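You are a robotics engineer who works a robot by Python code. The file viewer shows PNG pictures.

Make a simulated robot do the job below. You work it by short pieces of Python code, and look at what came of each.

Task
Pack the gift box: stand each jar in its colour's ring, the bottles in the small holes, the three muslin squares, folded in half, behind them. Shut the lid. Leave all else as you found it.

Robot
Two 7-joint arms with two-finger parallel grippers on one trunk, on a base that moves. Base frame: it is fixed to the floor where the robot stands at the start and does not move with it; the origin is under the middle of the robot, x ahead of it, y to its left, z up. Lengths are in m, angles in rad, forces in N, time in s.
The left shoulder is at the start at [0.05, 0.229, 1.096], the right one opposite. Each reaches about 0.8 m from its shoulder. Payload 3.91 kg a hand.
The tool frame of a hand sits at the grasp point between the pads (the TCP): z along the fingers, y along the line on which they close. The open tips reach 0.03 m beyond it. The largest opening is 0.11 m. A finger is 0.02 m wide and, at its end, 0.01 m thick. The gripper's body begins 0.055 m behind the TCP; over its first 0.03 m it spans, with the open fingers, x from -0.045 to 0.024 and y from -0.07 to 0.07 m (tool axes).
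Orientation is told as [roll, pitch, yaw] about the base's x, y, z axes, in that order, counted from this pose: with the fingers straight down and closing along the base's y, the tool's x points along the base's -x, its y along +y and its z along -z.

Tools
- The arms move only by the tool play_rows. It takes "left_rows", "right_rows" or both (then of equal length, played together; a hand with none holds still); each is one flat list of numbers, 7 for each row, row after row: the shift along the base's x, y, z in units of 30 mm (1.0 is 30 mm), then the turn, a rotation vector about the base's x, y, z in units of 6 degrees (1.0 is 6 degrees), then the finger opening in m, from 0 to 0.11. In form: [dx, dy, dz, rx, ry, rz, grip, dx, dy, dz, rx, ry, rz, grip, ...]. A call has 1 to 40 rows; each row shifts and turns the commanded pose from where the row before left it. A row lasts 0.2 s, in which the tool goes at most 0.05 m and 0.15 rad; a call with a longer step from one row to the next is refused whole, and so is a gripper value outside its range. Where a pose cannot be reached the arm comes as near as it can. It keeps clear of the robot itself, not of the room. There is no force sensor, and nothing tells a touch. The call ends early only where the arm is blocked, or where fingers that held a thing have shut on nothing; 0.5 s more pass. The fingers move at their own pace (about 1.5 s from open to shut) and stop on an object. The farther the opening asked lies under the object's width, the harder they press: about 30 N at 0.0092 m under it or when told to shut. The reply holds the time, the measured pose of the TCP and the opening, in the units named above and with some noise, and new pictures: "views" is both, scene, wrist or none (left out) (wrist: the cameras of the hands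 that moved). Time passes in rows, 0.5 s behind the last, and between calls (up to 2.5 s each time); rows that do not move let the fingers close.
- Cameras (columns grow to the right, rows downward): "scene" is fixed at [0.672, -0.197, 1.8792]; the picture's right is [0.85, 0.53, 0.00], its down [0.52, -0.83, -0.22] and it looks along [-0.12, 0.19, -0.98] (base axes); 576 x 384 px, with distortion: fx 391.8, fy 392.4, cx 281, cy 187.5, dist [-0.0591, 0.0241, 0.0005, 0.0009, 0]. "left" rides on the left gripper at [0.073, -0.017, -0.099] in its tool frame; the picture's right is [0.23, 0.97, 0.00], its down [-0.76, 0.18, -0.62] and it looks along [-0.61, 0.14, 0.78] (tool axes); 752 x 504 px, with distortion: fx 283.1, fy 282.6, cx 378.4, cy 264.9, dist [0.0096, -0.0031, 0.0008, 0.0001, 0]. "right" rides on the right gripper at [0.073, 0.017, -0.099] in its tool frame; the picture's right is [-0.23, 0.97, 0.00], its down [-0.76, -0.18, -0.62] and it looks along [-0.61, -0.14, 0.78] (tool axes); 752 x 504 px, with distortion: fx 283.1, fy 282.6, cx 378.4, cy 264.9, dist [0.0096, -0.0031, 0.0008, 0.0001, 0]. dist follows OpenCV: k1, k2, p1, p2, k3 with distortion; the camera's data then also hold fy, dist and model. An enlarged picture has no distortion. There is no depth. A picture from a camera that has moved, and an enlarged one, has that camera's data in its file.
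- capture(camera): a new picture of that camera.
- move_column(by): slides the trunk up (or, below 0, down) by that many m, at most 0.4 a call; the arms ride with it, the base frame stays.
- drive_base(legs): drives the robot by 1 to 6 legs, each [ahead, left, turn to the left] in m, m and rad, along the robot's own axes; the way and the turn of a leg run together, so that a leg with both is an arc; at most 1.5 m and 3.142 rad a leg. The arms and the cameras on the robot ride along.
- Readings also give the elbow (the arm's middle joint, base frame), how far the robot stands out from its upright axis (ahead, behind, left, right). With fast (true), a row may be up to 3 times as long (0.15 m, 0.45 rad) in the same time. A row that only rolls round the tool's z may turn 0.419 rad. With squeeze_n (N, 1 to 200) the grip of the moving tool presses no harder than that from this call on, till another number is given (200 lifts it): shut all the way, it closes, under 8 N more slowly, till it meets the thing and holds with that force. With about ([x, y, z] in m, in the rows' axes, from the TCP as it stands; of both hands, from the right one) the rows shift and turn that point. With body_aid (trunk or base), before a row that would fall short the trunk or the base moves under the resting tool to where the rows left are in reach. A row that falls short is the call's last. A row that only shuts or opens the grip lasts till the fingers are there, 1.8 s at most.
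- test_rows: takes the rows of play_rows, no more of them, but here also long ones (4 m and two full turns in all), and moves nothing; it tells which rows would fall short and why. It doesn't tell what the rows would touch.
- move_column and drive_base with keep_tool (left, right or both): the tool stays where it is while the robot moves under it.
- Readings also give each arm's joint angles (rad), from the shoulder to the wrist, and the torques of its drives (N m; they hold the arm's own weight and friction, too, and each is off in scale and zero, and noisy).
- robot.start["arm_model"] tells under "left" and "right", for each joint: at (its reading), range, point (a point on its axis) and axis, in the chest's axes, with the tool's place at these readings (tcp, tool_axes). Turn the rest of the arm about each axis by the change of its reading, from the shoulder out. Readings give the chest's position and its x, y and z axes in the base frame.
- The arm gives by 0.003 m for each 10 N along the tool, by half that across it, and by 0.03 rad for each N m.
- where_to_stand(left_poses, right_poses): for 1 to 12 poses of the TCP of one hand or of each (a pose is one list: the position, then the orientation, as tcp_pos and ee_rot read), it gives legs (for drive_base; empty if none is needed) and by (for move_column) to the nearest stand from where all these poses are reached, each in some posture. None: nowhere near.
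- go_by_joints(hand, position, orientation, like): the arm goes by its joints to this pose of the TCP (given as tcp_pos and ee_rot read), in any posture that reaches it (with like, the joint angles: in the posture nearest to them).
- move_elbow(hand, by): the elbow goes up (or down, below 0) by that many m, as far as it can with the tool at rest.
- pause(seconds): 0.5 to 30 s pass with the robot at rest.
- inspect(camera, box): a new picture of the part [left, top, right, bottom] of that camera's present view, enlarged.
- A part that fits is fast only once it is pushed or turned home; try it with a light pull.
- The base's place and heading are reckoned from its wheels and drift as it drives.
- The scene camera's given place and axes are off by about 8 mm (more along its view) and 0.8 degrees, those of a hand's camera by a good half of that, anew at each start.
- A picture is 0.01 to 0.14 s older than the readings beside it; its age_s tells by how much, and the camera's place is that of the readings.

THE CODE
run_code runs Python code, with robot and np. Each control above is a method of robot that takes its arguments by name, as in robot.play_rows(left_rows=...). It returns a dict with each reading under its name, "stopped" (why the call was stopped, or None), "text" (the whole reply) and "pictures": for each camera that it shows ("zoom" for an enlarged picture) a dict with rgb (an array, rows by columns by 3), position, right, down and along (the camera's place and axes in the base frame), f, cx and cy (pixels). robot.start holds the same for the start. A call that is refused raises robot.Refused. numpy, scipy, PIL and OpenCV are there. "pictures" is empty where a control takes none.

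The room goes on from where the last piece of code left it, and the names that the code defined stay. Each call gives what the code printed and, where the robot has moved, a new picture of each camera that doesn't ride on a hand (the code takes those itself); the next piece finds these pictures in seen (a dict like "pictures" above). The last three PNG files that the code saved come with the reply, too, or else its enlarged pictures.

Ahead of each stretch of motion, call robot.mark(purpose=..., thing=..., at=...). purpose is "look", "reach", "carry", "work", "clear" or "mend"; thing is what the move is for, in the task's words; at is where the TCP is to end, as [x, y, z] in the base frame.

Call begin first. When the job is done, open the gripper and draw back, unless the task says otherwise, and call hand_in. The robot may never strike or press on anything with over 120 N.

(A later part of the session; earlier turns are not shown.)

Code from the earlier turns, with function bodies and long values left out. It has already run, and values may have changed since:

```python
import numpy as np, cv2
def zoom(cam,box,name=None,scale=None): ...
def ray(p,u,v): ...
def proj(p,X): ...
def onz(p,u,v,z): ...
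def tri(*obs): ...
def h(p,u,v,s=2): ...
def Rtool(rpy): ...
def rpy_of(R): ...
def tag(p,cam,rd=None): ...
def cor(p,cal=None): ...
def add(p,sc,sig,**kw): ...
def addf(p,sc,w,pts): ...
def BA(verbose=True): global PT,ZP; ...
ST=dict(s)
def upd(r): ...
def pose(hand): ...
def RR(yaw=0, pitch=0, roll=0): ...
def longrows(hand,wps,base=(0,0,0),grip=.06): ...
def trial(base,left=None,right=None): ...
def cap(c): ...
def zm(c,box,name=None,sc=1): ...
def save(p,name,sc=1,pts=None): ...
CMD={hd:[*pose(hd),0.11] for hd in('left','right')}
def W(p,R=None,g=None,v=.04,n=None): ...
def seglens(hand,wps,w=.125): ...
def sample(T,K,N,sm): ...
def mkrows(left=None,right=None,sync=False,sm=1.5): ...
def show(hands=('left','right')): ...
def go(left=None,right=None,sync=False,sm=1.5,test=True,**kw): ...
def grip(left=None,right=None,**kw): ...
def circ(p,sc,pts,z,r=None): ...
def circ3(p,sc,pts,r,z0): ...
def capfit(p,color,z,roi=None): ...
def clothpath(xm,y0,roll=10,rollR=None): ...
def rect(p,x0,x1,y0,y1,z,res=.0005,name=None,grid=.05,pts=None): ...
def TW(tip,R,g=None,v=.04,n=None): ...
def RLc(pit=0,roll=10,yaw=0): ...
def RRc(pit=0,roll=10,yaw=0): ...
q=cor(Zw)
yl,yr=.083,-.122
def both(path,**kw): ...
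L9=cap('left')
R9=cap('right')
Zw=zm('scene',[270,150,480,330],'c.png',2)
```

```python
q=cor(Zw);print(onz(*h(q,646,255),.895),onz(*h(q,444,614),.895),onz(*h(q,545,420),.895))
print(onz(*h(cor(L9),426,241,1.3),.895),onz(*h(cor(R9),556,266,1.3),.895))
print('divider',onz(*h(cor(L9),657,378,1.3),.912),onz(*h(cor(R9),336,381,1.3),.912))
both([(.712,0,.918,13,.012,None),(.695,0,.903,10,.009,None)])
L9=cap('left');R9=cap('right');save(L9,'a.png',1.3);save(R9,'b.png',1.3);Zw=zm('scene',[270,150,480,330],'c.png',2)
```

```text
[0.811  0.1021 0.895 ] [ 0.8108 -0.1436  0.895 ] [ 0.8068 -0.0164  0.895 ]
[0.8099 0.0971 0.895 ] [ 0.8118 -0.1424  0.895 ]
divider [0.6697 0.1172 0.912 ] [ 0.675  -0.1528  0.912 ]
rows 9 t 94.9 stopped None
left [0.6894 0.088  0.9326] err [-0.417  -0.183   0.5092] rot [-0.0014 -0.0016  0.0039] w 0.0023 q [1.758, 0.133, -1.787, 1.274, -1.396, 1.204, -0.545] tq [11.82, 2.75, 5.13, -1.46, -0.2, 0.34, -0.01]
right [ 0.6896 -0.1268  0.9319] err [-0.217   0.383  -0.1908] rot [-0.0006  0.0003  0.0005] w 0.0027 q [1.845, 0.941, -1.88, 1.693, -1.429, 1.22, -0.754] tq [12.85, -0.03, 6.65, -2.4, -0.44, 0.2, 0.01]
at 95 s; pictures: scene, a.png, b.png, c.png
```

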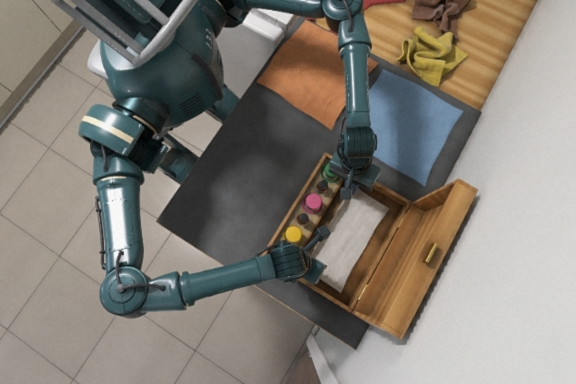

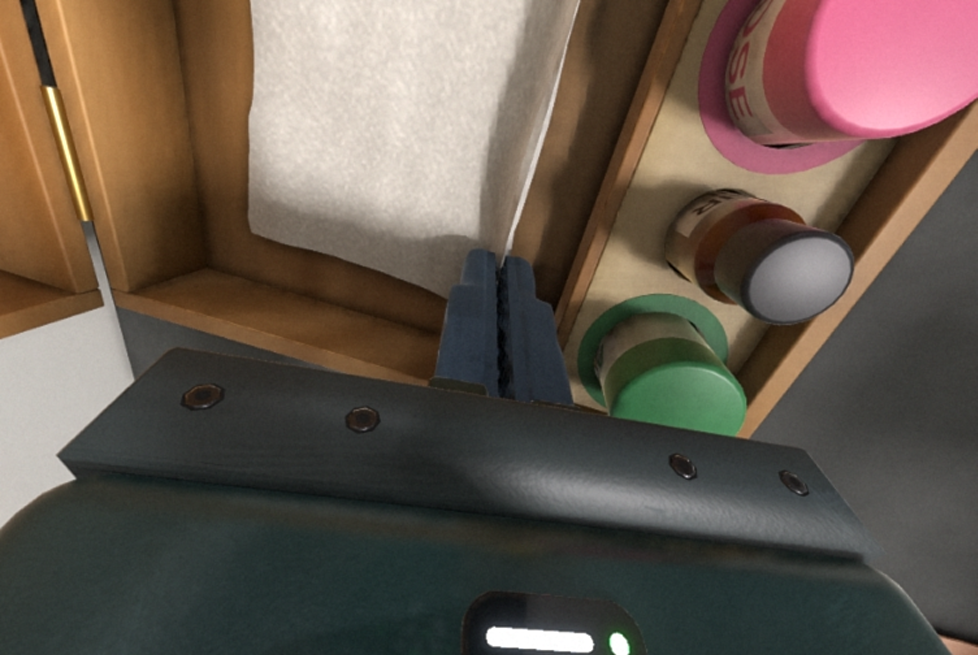

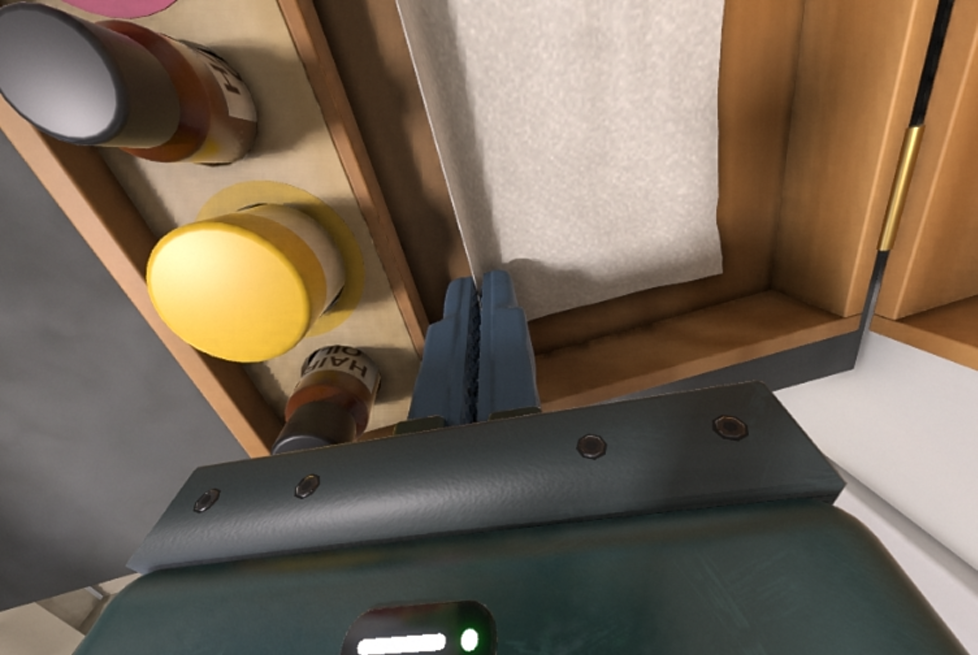

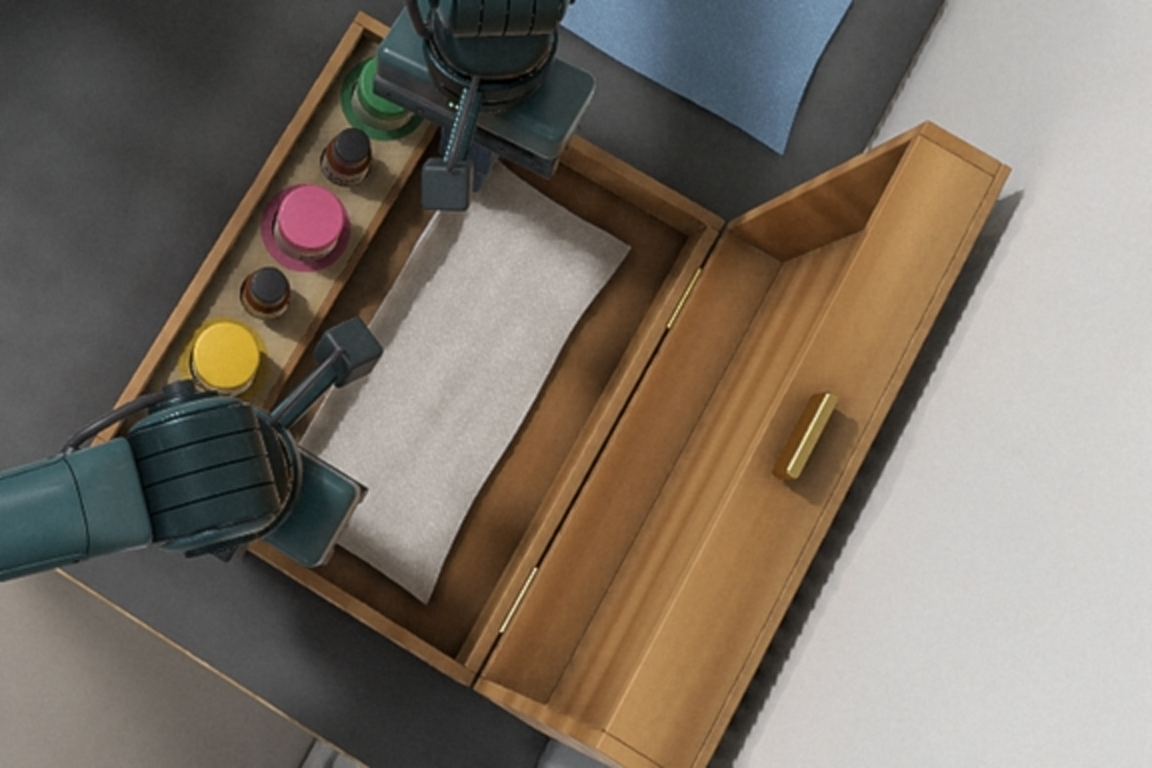

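```python
robot.mark(purpose='clear',thing='white muslin square',at=[.68,.087,1.03])
grip(left=.02,right=.02)
L9=cap('left');R9=cap('right');save(L9,'a.png',1.3);save(R9,'b.png',1.3)
```

```text
grip None
left [0.6896 0.0886 0.9322] err [-0.217   0.417   0.1092] rot [-0.0014 -0.0016  0.0039] w 0.0204 q [1.756, 0.134, -1.787, 1.274, -1.396, 1.203, -0.545] tq [12.12, 1.4, 6.33, -1.06, 0.01, -0.22, -0.03]
right [ 0.6895 -0.1272  0.9325] err [-0.317  -0.017   0.4092] rot [0.0004 0.0003 0.0005] w 0.0198 q [1.847, 0.941, -1.88, 1.693, -1.428, 1.222, -0.756] tq [13.09, -2.21, 7.44, -1.97, -0.02, -0.24, 0.0]
at 95 s; pictures: scene, a.png, b.png
```

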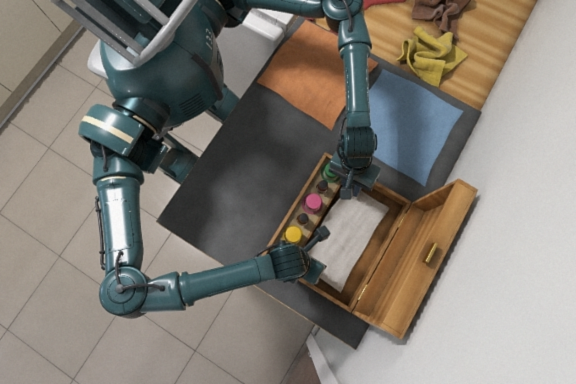

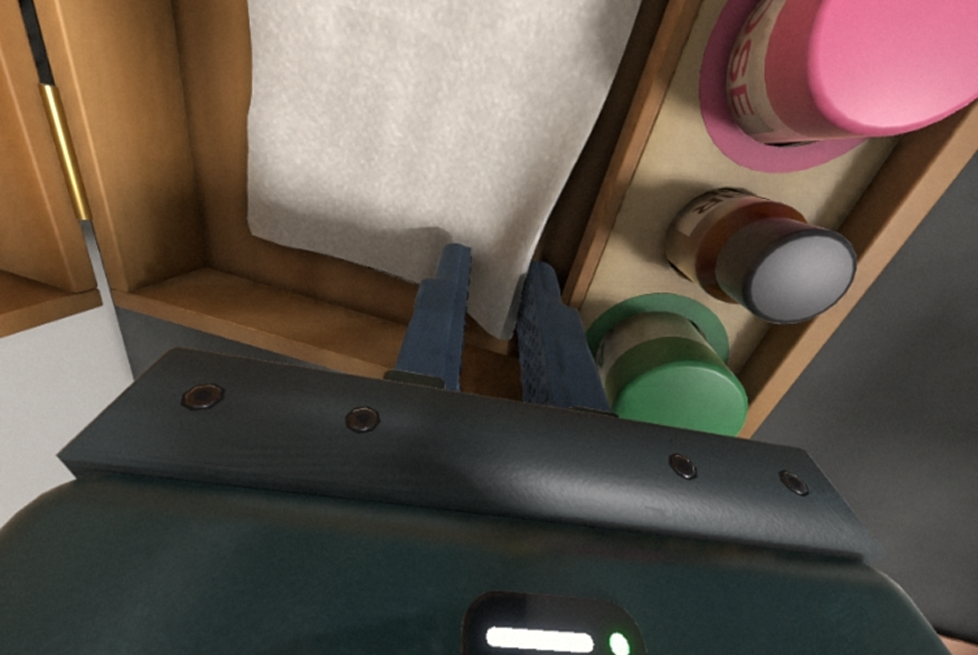

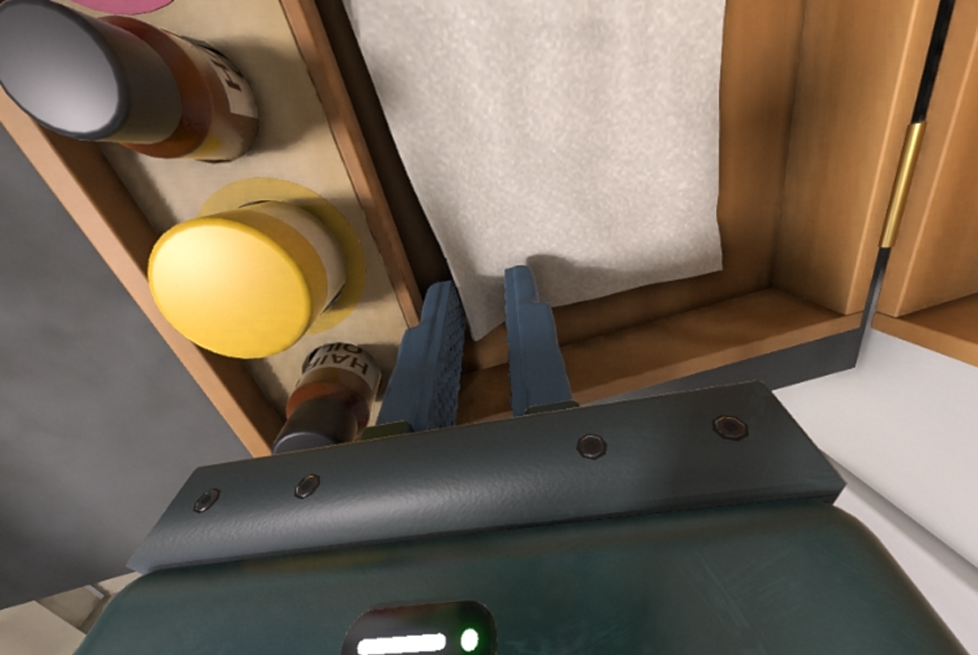

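```python
robot.mark(purpose='reach',thing='orange muslin square',at=[.455,.451,.913])
oL,oR=np.array([.4545,.446]),np.array([.4445,.241])
go(left=[TW([.695,yl,.99],RLc(8),.025,v=.025),TW([.50,.42,1.0],RLc(2,10,-2.7),.05),TW([*oL,.925],RLc(0,10,-2.7),v=.025)],
   right=[TW([.695,yr,.99],RRc(8),.025,v=.025),TW([.49,.21,1.0],RRc(2,10,-2.7),.05),TW([*oR,.925],RRc(0,10,-2.7),v=.025)],sync=True)
L8=cap('left');R8=cap('right');save(L8,'a.png',1.5,list(PT.values()));save(R8,'b.png',1.5,list(PT.values()));Zw=zm('scene',[270,150,450,320],'c.png',2)
```

```text
rows 19 t 99.7 stopped None
left [0.4537 0.4514 0.9543] err [-0.8     0.1906 -0.2442] rot [ 0.0002 -0.0027  0.0035] w 0.0484 q [1.899, 1.506, -1.749, 2.145, -1.323, 1.59, -1.058] tq [5.03, -3.38, 5.74, -0.05, 0.17, -0.12, 0.03]
right [0.4441 0.2359 0.9543] err [-0.4     0.1094 -0.2442] rot [-0.0015 -0.0032 -0.0039] w 0.0488 q [1.993, -0.051, -1.766, 1.787, -1.243, 1.121, 0.333] tq [11.2, 2.92, 6.79, -3.09, -0.07, -0.19, 0.0]
at 100 s; pictures: scene, a.png, b.png, c.png
```

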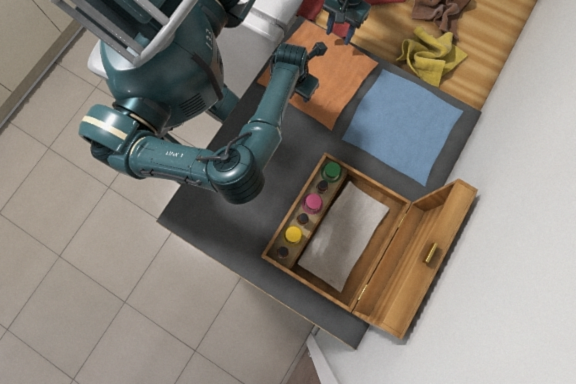

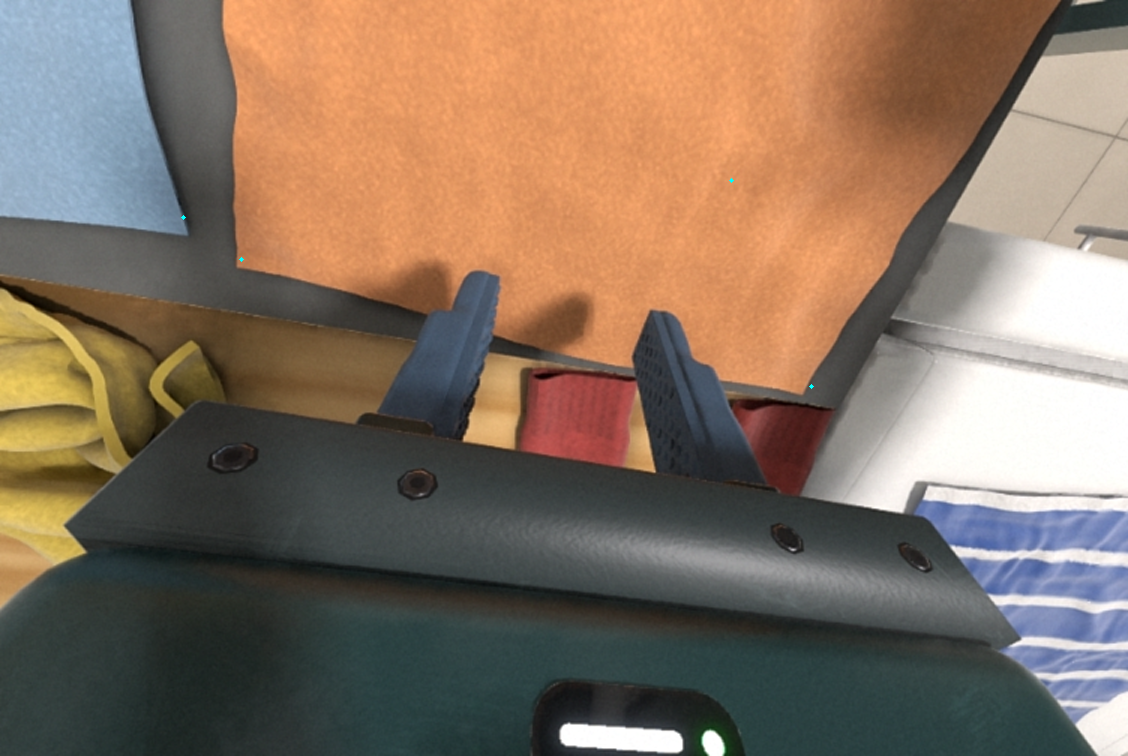

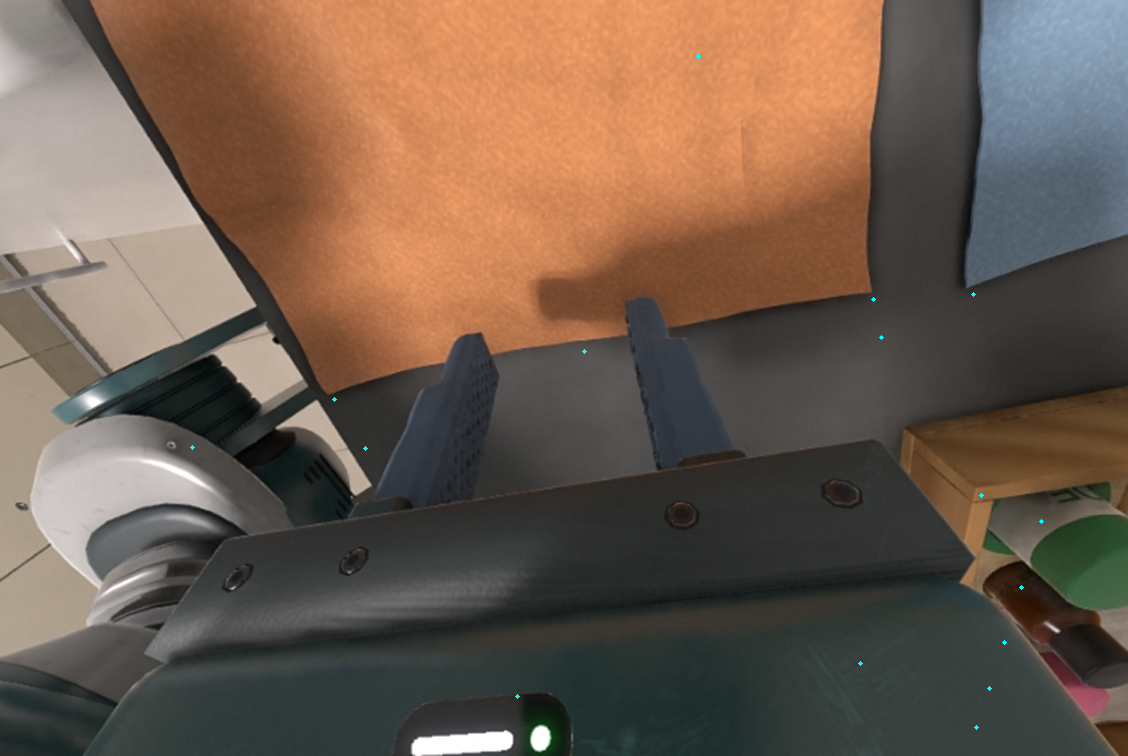

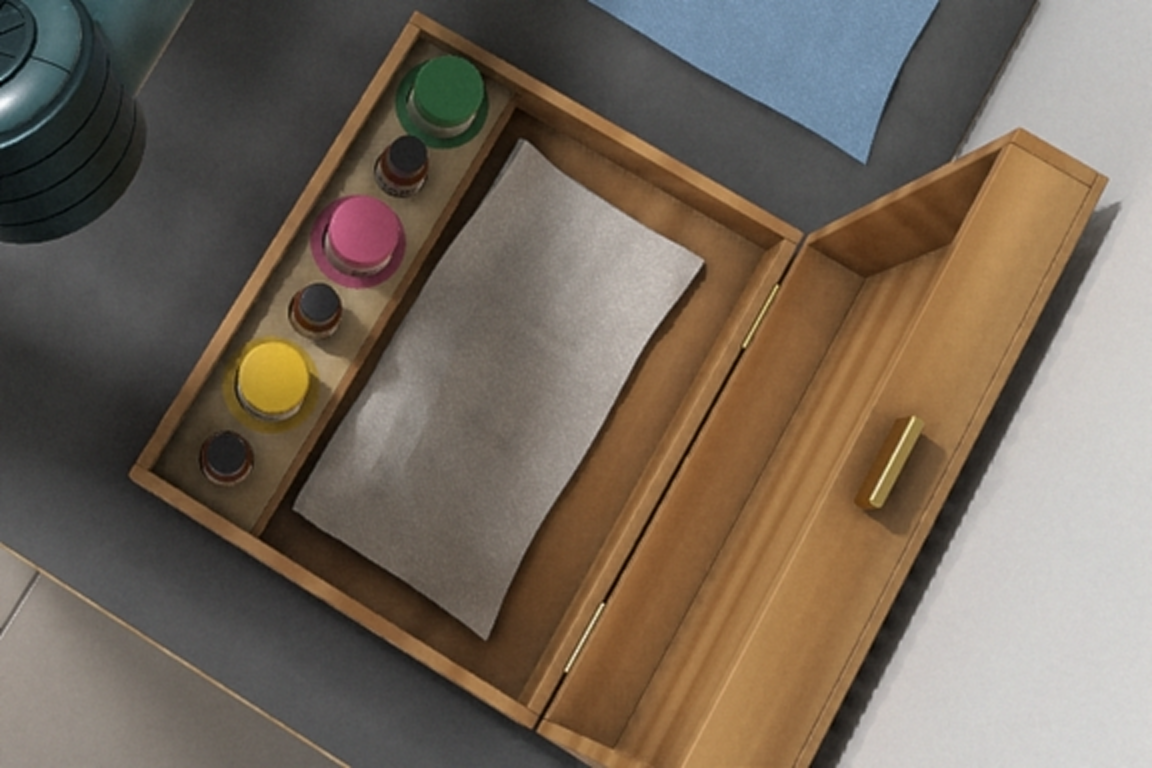

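```python
q=cor(Zw)
for uv in((524,139),(705,262),(487,640),(293,508),(385,350),(595,430)): print(onz(*h(q,*uv),.896))
for z in(.882,.885):
    for p,a,b in((L8,(238,267),(803,394)),(R8,(871,292),(329,395))):
        q=cor(p);a=onz(*h(q,*a,1.5),z);b=onz(*h(q,*b,1.5),z);print(z,a,b,(a+b)/2,np.linalg.norm(a-b))
print(onz(*h(cor(L8),560,353,1.5),.885),onz(*h(cor(R8),570,343,1.5),.885))
zm('scene',[290,235,386,299],'a.png',2);zm('scene',[325,175,421,239],'b.png',2);print()
```

```text
[0.6787 0.1106 0.896 ]
[0.8014 0.1016 0.896 ]
[ 0.7992 -0.1434  0.896 ]
[ 0.6739 -0.1386  0.896 ]
[ 0.6726 -0.0369  0.896 ]
[ 0.7942 -0.0141  0.896 ]
0.882 [0.5844 0.4632 0.882 ] [0.3307 0.4786 0.882 ] [0.4575 0.4709 0.882 ] 0.2541863574380985
0.882 [0.568  0.2133 0.882 ] [0.3172 0.2272 0.882 ] [0.4426 0.2203 0.882 ] 0.25121760295698836
0.885 [0.5824 0.4622 0.885 ] [0.333  0.4773 0.885 ] [0.4577 0.4697 0.885 ] 0.24990299715710457
0.885 [0.5664 0.2146 0.885 ] [0.3197 0.2283 0.885 ] [0.443  0.2214 0.885 ] 0.24705698014942554
[0.4512 0.4764 0.885 ] [0.4418 0.2244 0.885 ]
at 100 s; pictures: a.png, b.png
```

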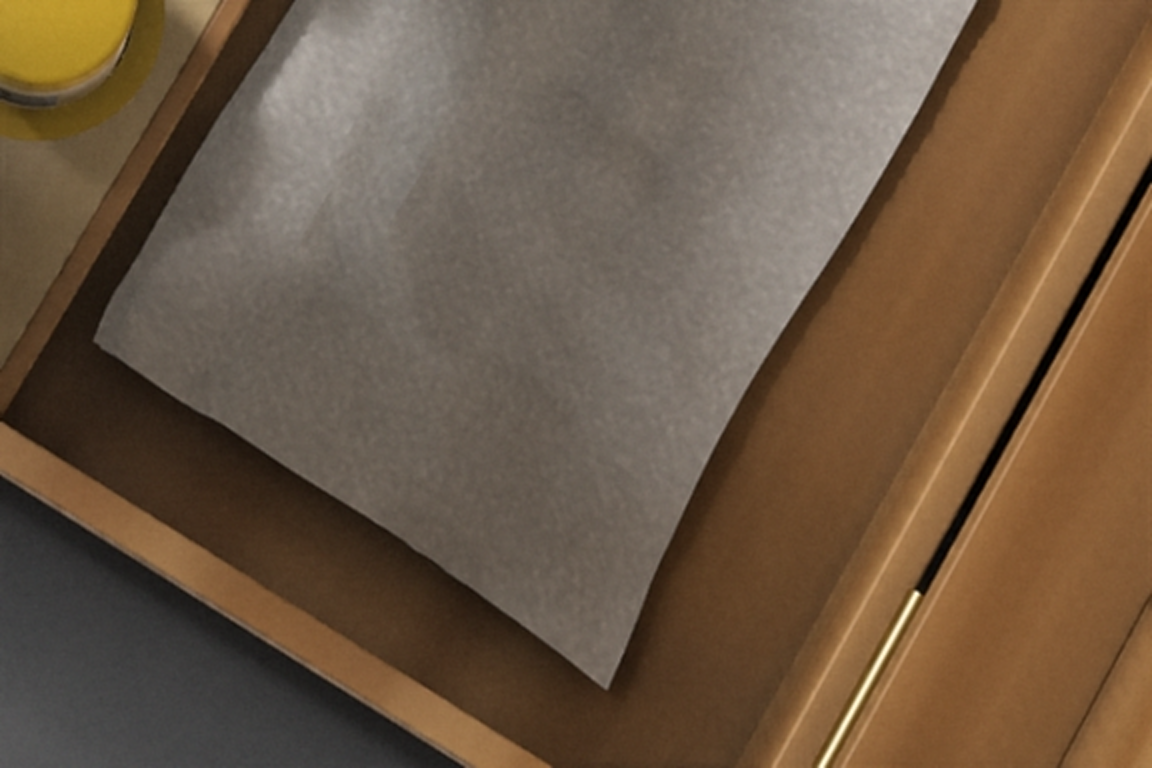

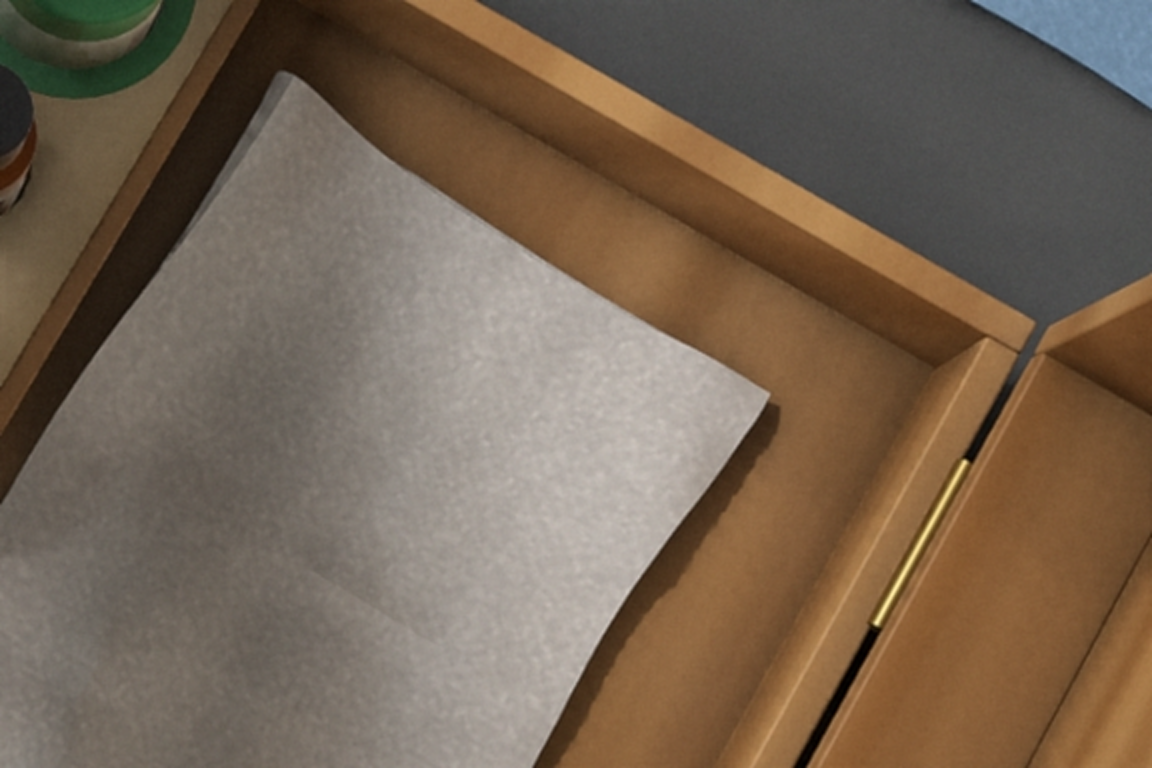

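```python
oL,oR=np.array([.4555,.451]),np.array([.443,.246])
go(left=[TW([*oL,.893],RLc(0,10,-2.7),v=.02),TW([*oL,.8818],RLc(0,10,-2.7),v=.006)],right=[TW([*oR,.893],RRc(0,10,-2.7),v=.02),TW([*oR,.880],RRc(0,10,-2.7),v=.006)],sync=True)
e=[(pose(hd)[0]-CMD[hd][0])[2] for hd in('left','right')]
if min(e)>.0012:
    robot.mark(purpose='work',thing='orange muslin square (fold in half)',at=[.455,.456,1.05])
    grip(left=0.0,right=0.0,squeeze_n=30)
L9=cap('left');R9=cap('right');save(L9,'a.png',1.3);save(R9,'b.png',1.3)
```

```text
rows 6 t 101.1 stopped None
left [0.4551 0.4559 0.9143] err [-0.4    -0.3094  2.9558] rot [ 0.0012 -0.0027  0.0035] w 0.0484 q [1.812, 1.518, -1.799, 2.142, -1.403, 1.485, -1.094] tq [3.13, -2.4, 3.85, 0.31, -0.03, -0.25, 0.0]
right [0.4427 0.2406 0.9122] err [-0.3    -0.1906  2.6558] rot [ 0.0024 -0.0063 -0.0045] w 0.0486 q [1.946, -0.098, -1.854, 1.784, -1.314, 1.031, 0.368] tq [8.9, 1.34, 4.38, -2.12, -0.07, -0.34, 0.03]
grip None
left [0.456  0.4557 0.9137] err [ 0.5    -0.5094  2.3558] rot [-0.002  -0.0075  0.0014] w 0.0032 q [1.808, 1.518, -1.796, 2.14, -1.403, 1.48, -1.098] tq [3.29, -1.14, 3.6, 0.11, -0.22, 0.33, -0.01]
right [0.442  0.241  0.9124] err [-1.      0.2094  2.8558] rot [ 0.0056 -0.0015  0.0024] w 0.0029 q [1.943, -0.094, -1.852, 1.785, -1.312, 1.03, 0.363] tq [10.05, 2.51, 4.68, -2.64, -0.18, 0.08, -0.02]
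at 106 s; pictures: scene, a.png, b.png
```

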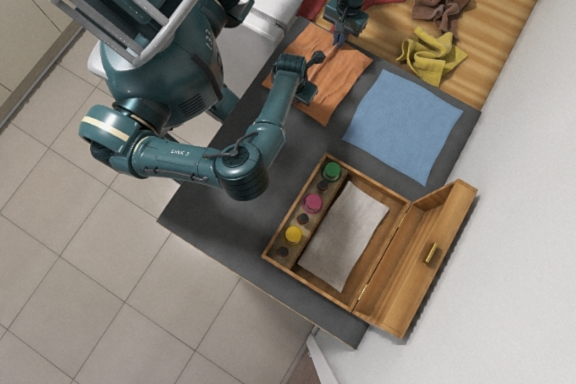

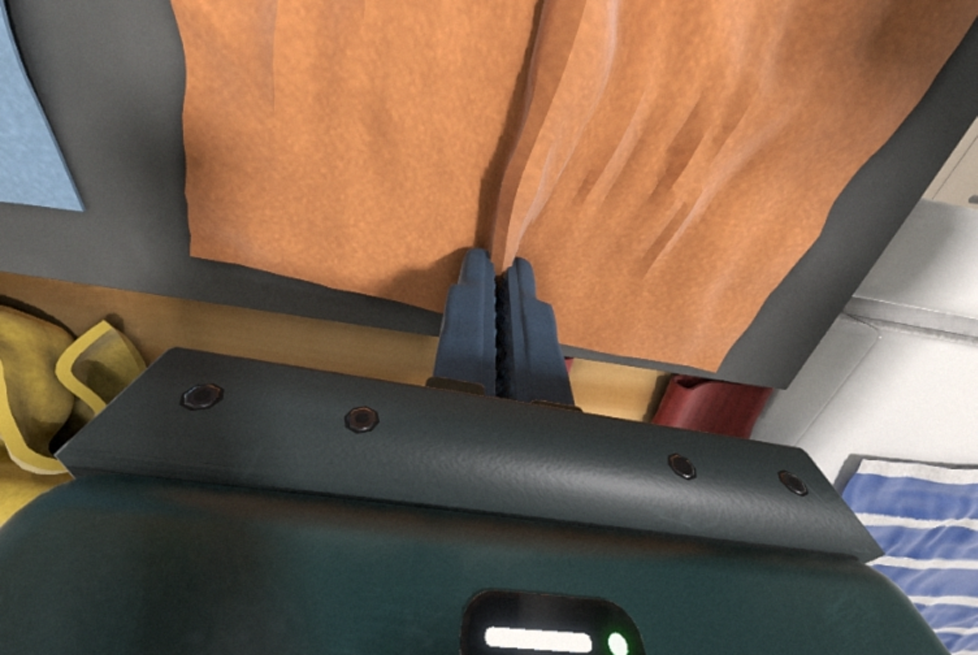

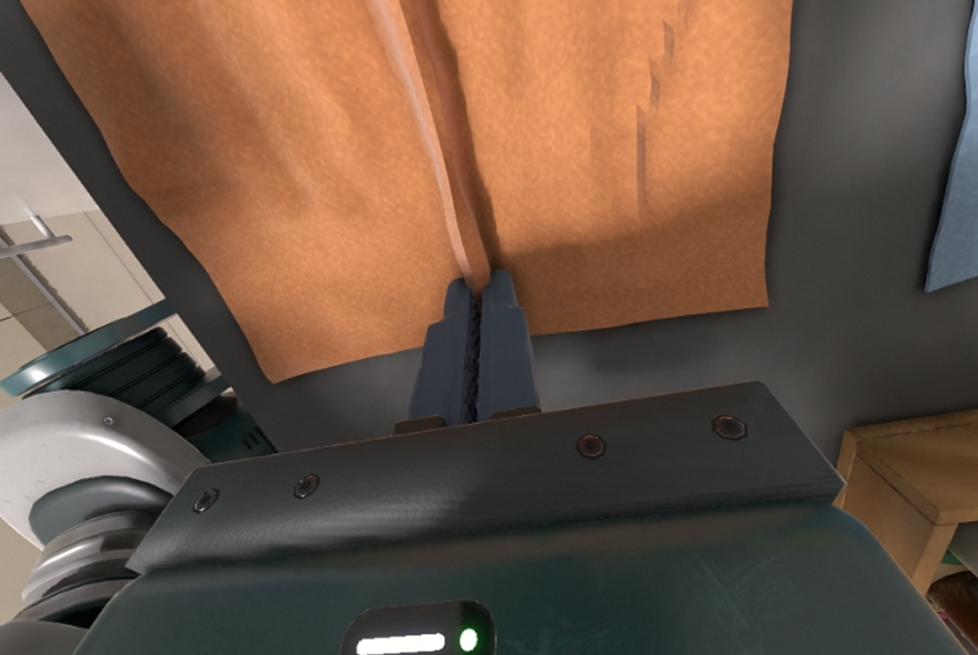

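```python
go(left=[TW([*oL,1.02],RLc(0,10,-2.7),v=.022)],right=[TW([*oR,1.02],RRc(0,10,-2.7),v=.022)],sync=True)
assert min(ST['left_width'],ST['right_width'])>.001
robot.mark(purpose='carry',thing='orange muslin square',at=[.70,.085,.937])
yl,yr=.080,-.119
go(left=[TW([.50,.37,1.085],RLc(4,10,-2),v=.03),TW([.70,yl+.02,1.095],RLc(22),v=.035),TW([.79,yl,1.07],RLc(32),v=.025),TW([.808,yl,1.032],RLc(32),v=.015)],
   right=[TW([.492,.168,1.085],RRc(4,10,-2),v=.03),TW([.70,yr+.02,1.095],RRc(22),v=.035),TW([.79,yr,1.07],RRc(32),v=.025),TW([.808,yr,1.032],RRc(32),v=.015)],sync=True)
L9=cap('left');R9=cap('right');save(L9,'a.png',1.3);save(R9,'b.png',1.3);Zw=zm('scene',[270,150,480,330],'c.png',2)
```

```text
rows 8 t 108.4 stopped None
left [0.4548 0.4563 1.0499] err [-0.7     0.0906  0.3558] rot [-0.0017 -0.0016 -0.0007] w 0.0029 q [2.101, 1.424, -1.656, 2.028, -1.143, 1.829, -1.018] tq [5.13, -4.86, 5.46, -1.0, 0.02, -0.08, -0.01]
right [0.4427 0.2411 1.0492] err [-0.3     0.3094 -0.3442] rot [ 0.0035 -0.0034  0.0001] w 0.0029 q [2.112, -0.028, -1.599, 1.679, -1.075, 1.304, 0.251] tq [10.59, 3.45, 6.36, -4.06, 0.02, -0.05, -0.02]
rows 22 t 113.5 stopped None
left [0.7917 0.0852 1.057 ] err [-0.4847  0.2577 -0.009 ] rot [ 0.0016  0.0018 -0.0051] w 0.0029 q [1.89, 0.01, -1.731, 0.946, -1.529, 1.131, -0.689] tq [12.36, 2.74, 4.69, -1.19, -0.31, -0.57, 0.05]
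right [ 0.7918 -0.1237  1.0564] err [-0.3847  0.2423 -0.609 ] rot [-0.0015  0.0008  0.0009] w 0.0029 q [1.911, 0.82, -1.709, 1.447, -1.599, 1.178, -0.82] tq [14.15, -2.01, 7.44, -2.25, -0.26, -0.47, 0.01]
at 115 s; pictures: scene, a.png, b.png, c.png
```

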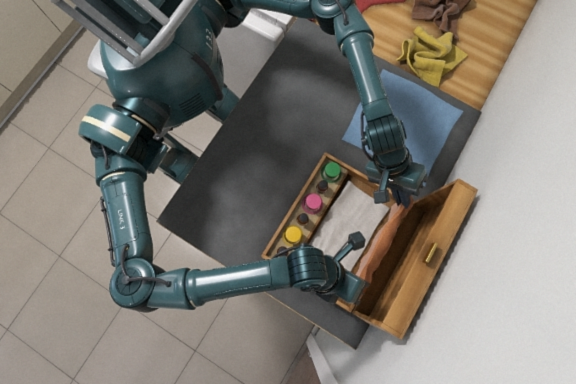

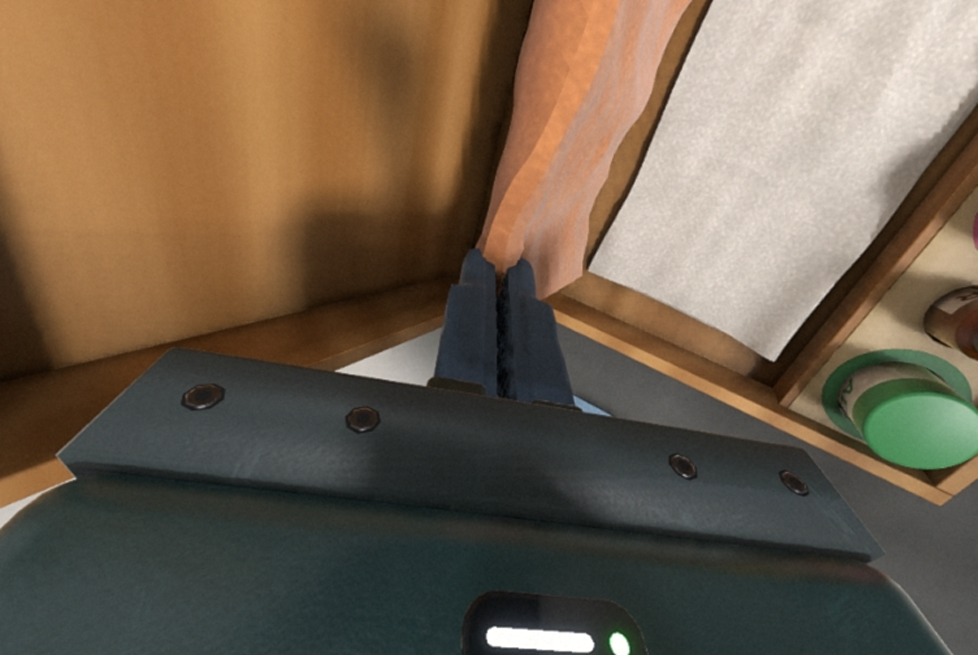

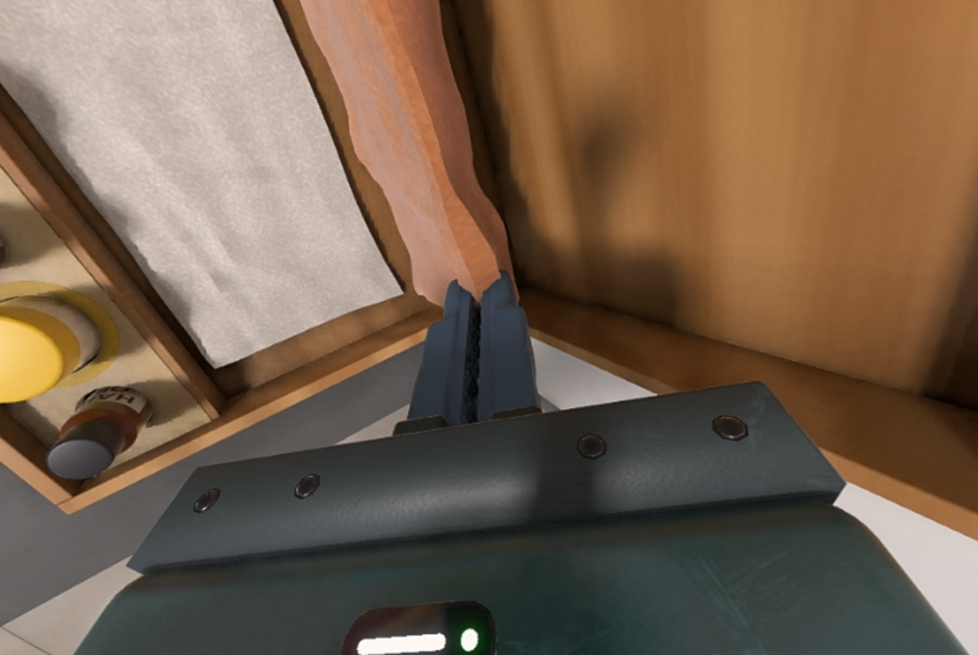

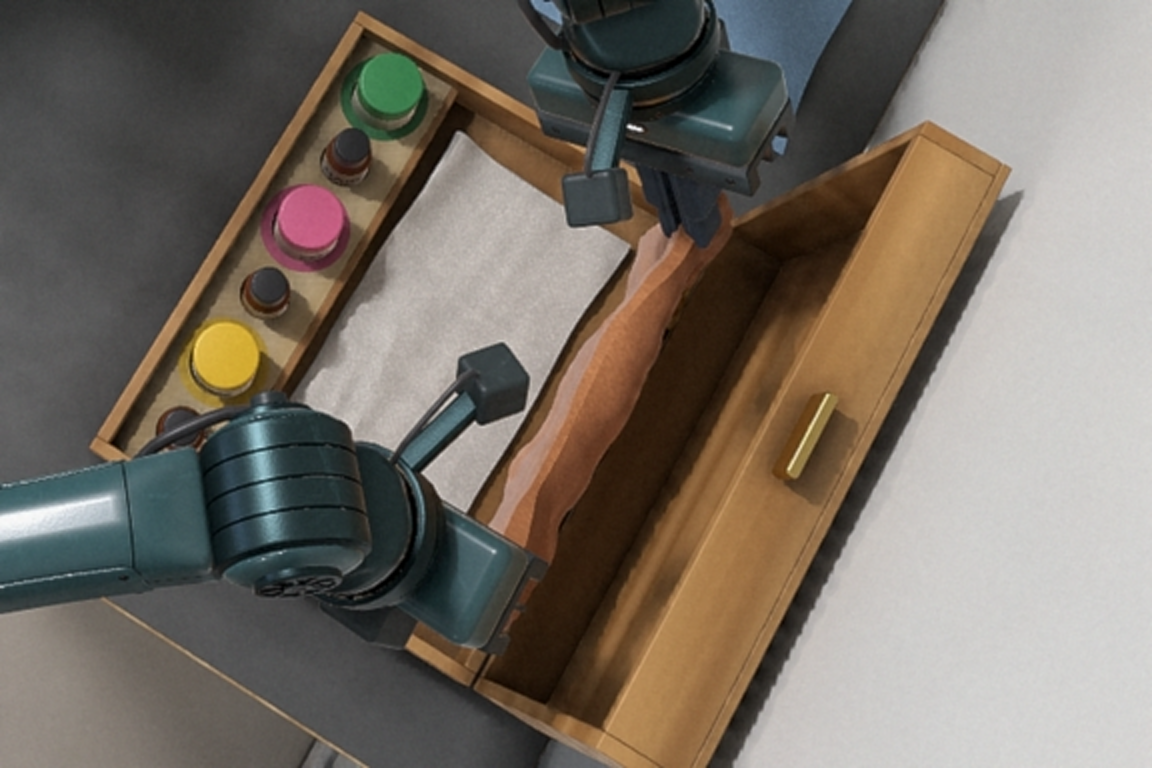

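```python
both([(.807,0,1.016,31,.012,None),(.752,0,.958,21,.014,None),(.714,0,.921,13,.012,None),(.701,0,.907,10,.009,None)])
L9=cap('left');R9=cap('right');save(L9,'a.png',1.3);save(R9,'b.png',1.3);Zw=zm('scene',[270,150,480,330],'c.png',2)
```

```text
rows 15 t 118.6 stopped None
left [0.6952 0.0857 0.9364] err [-0.617   0.517   0.3092] rot [-0.0024 -0.0016 -0.0021] w 0.0029 q [1.742, 0.119, -1.756, 1.234, -1.41, 1.23, -0.567] tq [12.65, 0.64, 6.29, -0.78, -0.01, -0.19, 0.0]
right [ 0.6948 -0.124   0.9362] err [-1.017   0.183   0.1092] rot [-0.0006 -0.0017  0.0001] w 0.0029 q [1.782, 0.932, -1.784, 1.669, -1.459, 1.269, -0.756] tq [12.92, -1.06, 7.65, -1.56, -0.09, -0.36, 0.02]
at 120 s; pictures: scene, a.png, b.png, c.png
```

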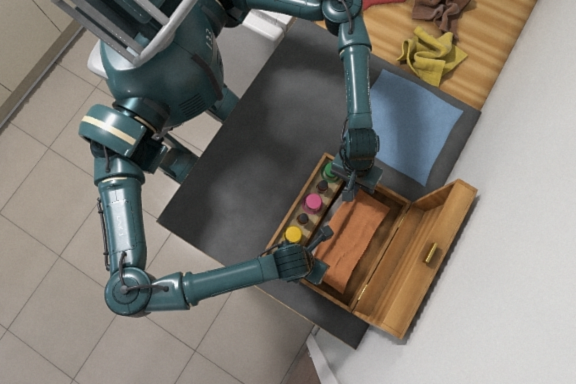

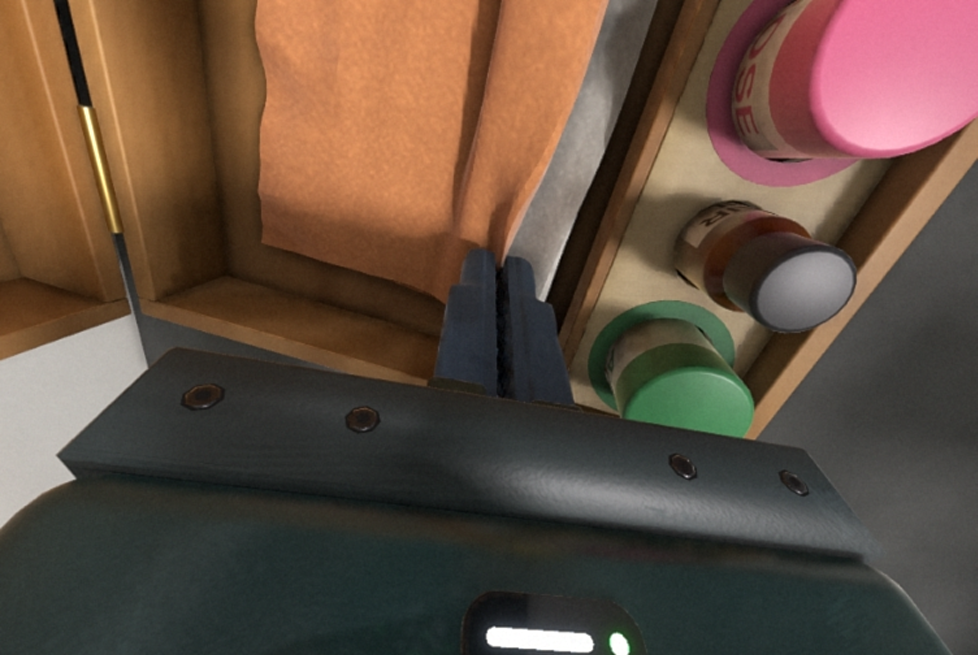

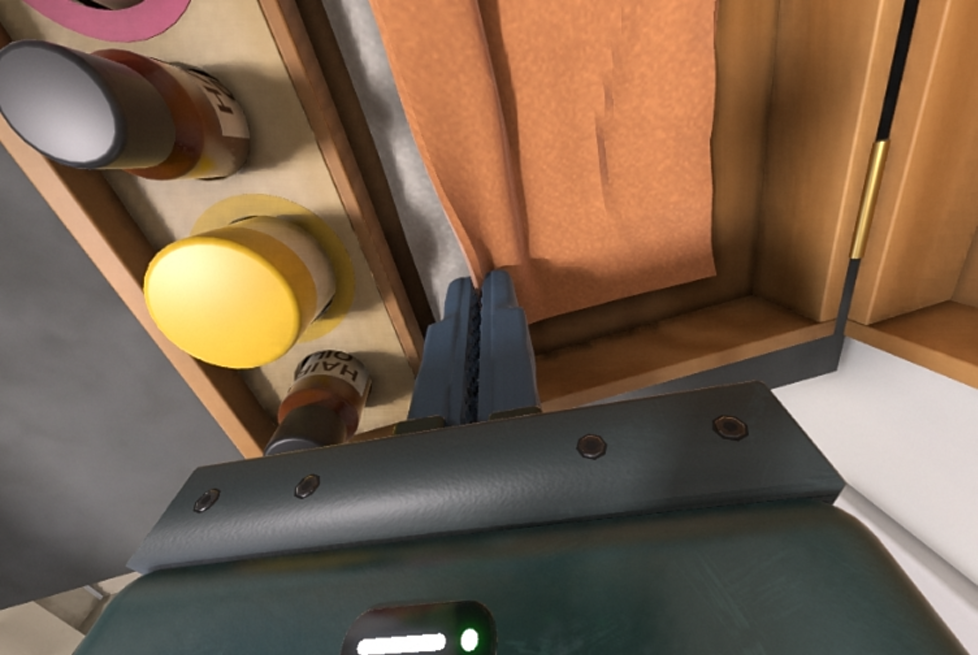

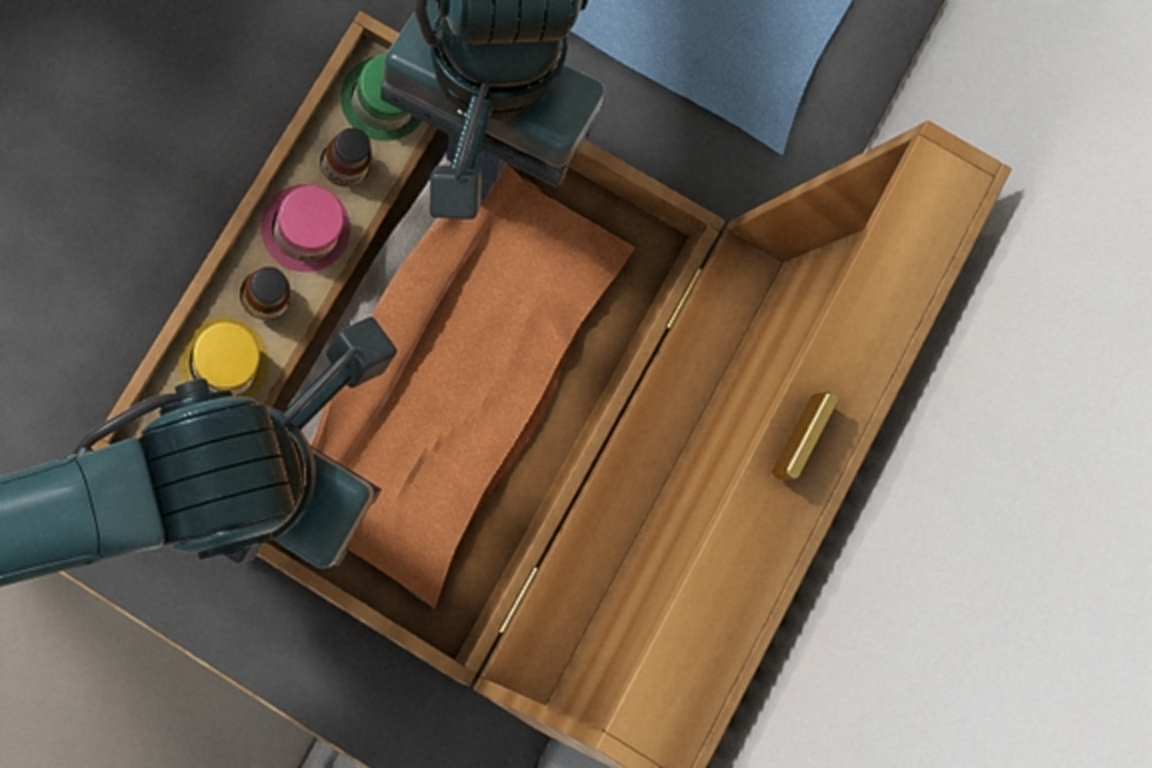

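```python
both([(.694,0,.908,10,.005,None)],sm=1)
robot.mark(purpose='clear',thing='orange muslin square',at=[.69,.085,1.02])
grip(left=.02,right=.02)
robot.mark(purpose='reach',thing='blue muslin square',at=[.724,.437,.913])
bL,bR=np.array([.7235,.433]),np.array([.7255,.229])
go(left=[TW([.695,yl,.985],RLc(8),.025,v=.025),TW([.715,.40,.975],RLc(2),.05),TW([*bL,.925],RLc(),v=.022)],
   right=[TW([.695,yr,.985],RRc(8),.025,v=.025),TW([.715,.196,.975],RRc(2,12),.05),TW([*bR,.925],RRc(0,12),v=.022)],sync=True)
L8=cap('left');R8=cap('right');save(L8,'a.png',1.5,list(PT.values()));save(R8,'b.png',1.5,list(PT.values()));Zw=zm('scene',[270,150,450,320],'c.png',2)
```

```text
rows 3 t 121.0 stopped None
left [0.6887 0.0852 0.9374] err [-0.117   0.017   0.3092] rot [-0.0034 -0.0036 -0.0028] w 0.0029 q [1.749, 0.133, -1.758, 1.272, -1.414, 1.227, -0.543] tq [12.4, 1.4, 6.29, -0.54, 0.03, -0.15, 0.04]
right [ 0.6884 -0.1237  0.9372] err [-0.417   0.483   0.1092] rot [-0.0006 -0.0036 -0.0002] w 0.0029 q [1.787, 0.948, -1.784, 1.7, -1.464, 1.271, -0.738] tq [12.63, -1.14, 7.59, -1.92, 0.05, -0.22, -0.02]
grip None
left [0.6887 0.0852 0.9376] err [-0.117   0.017   0.5092] rot [-0.0034 -0.0036 -0.0028] w 0.0198 q [1.749, 0.133, -1.756, 1.272, -1.414, 1.227, -0.543] tq [12.16, 1.21, 6.14, -0.85, -0.04, -0.23, 0.0]
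right [ 0.6884 -0.1238  0.9372] err [-0.417   0.383   0.1092] rot [-0.0006 -0.0036 -0.0002] w 0.0198 q [1.787, 0.948, -1.784, 1.7, -1.464, 1.271, -0.738] tq [12.53, -1.45, 7.41, -1.71, 0.01, -0.26, -0.02]
rows 16 t 125.2 stopped None
left [0.7233 0.4379 0.9539] err [-0.2    -0.3094 -0.6442] rot [ 0.0015  0.002  -0.0001] w 0.0508 q [1.717, 0.618, -1.723, 0.883, -1.265, 1.567, -1.405] tq [13.11, -0.5, 4.85, -0.15, 0.09, -0.03, 0.05]
right [0.725  0.223  0.9538] err [-0.5     0.2374 -0.5444] rot [ 0.0016 -0.     -0.0012] w 0.0511 q [1.684, -0.234, -1.684, 0.506, -1.253, 1.445, -0.745] tq [17.3, 1.07, 3.82, -1.82, 0.1, -0.3, 0.0]
at 125 s; pictures: scene, a.png, b.png, c.png
```

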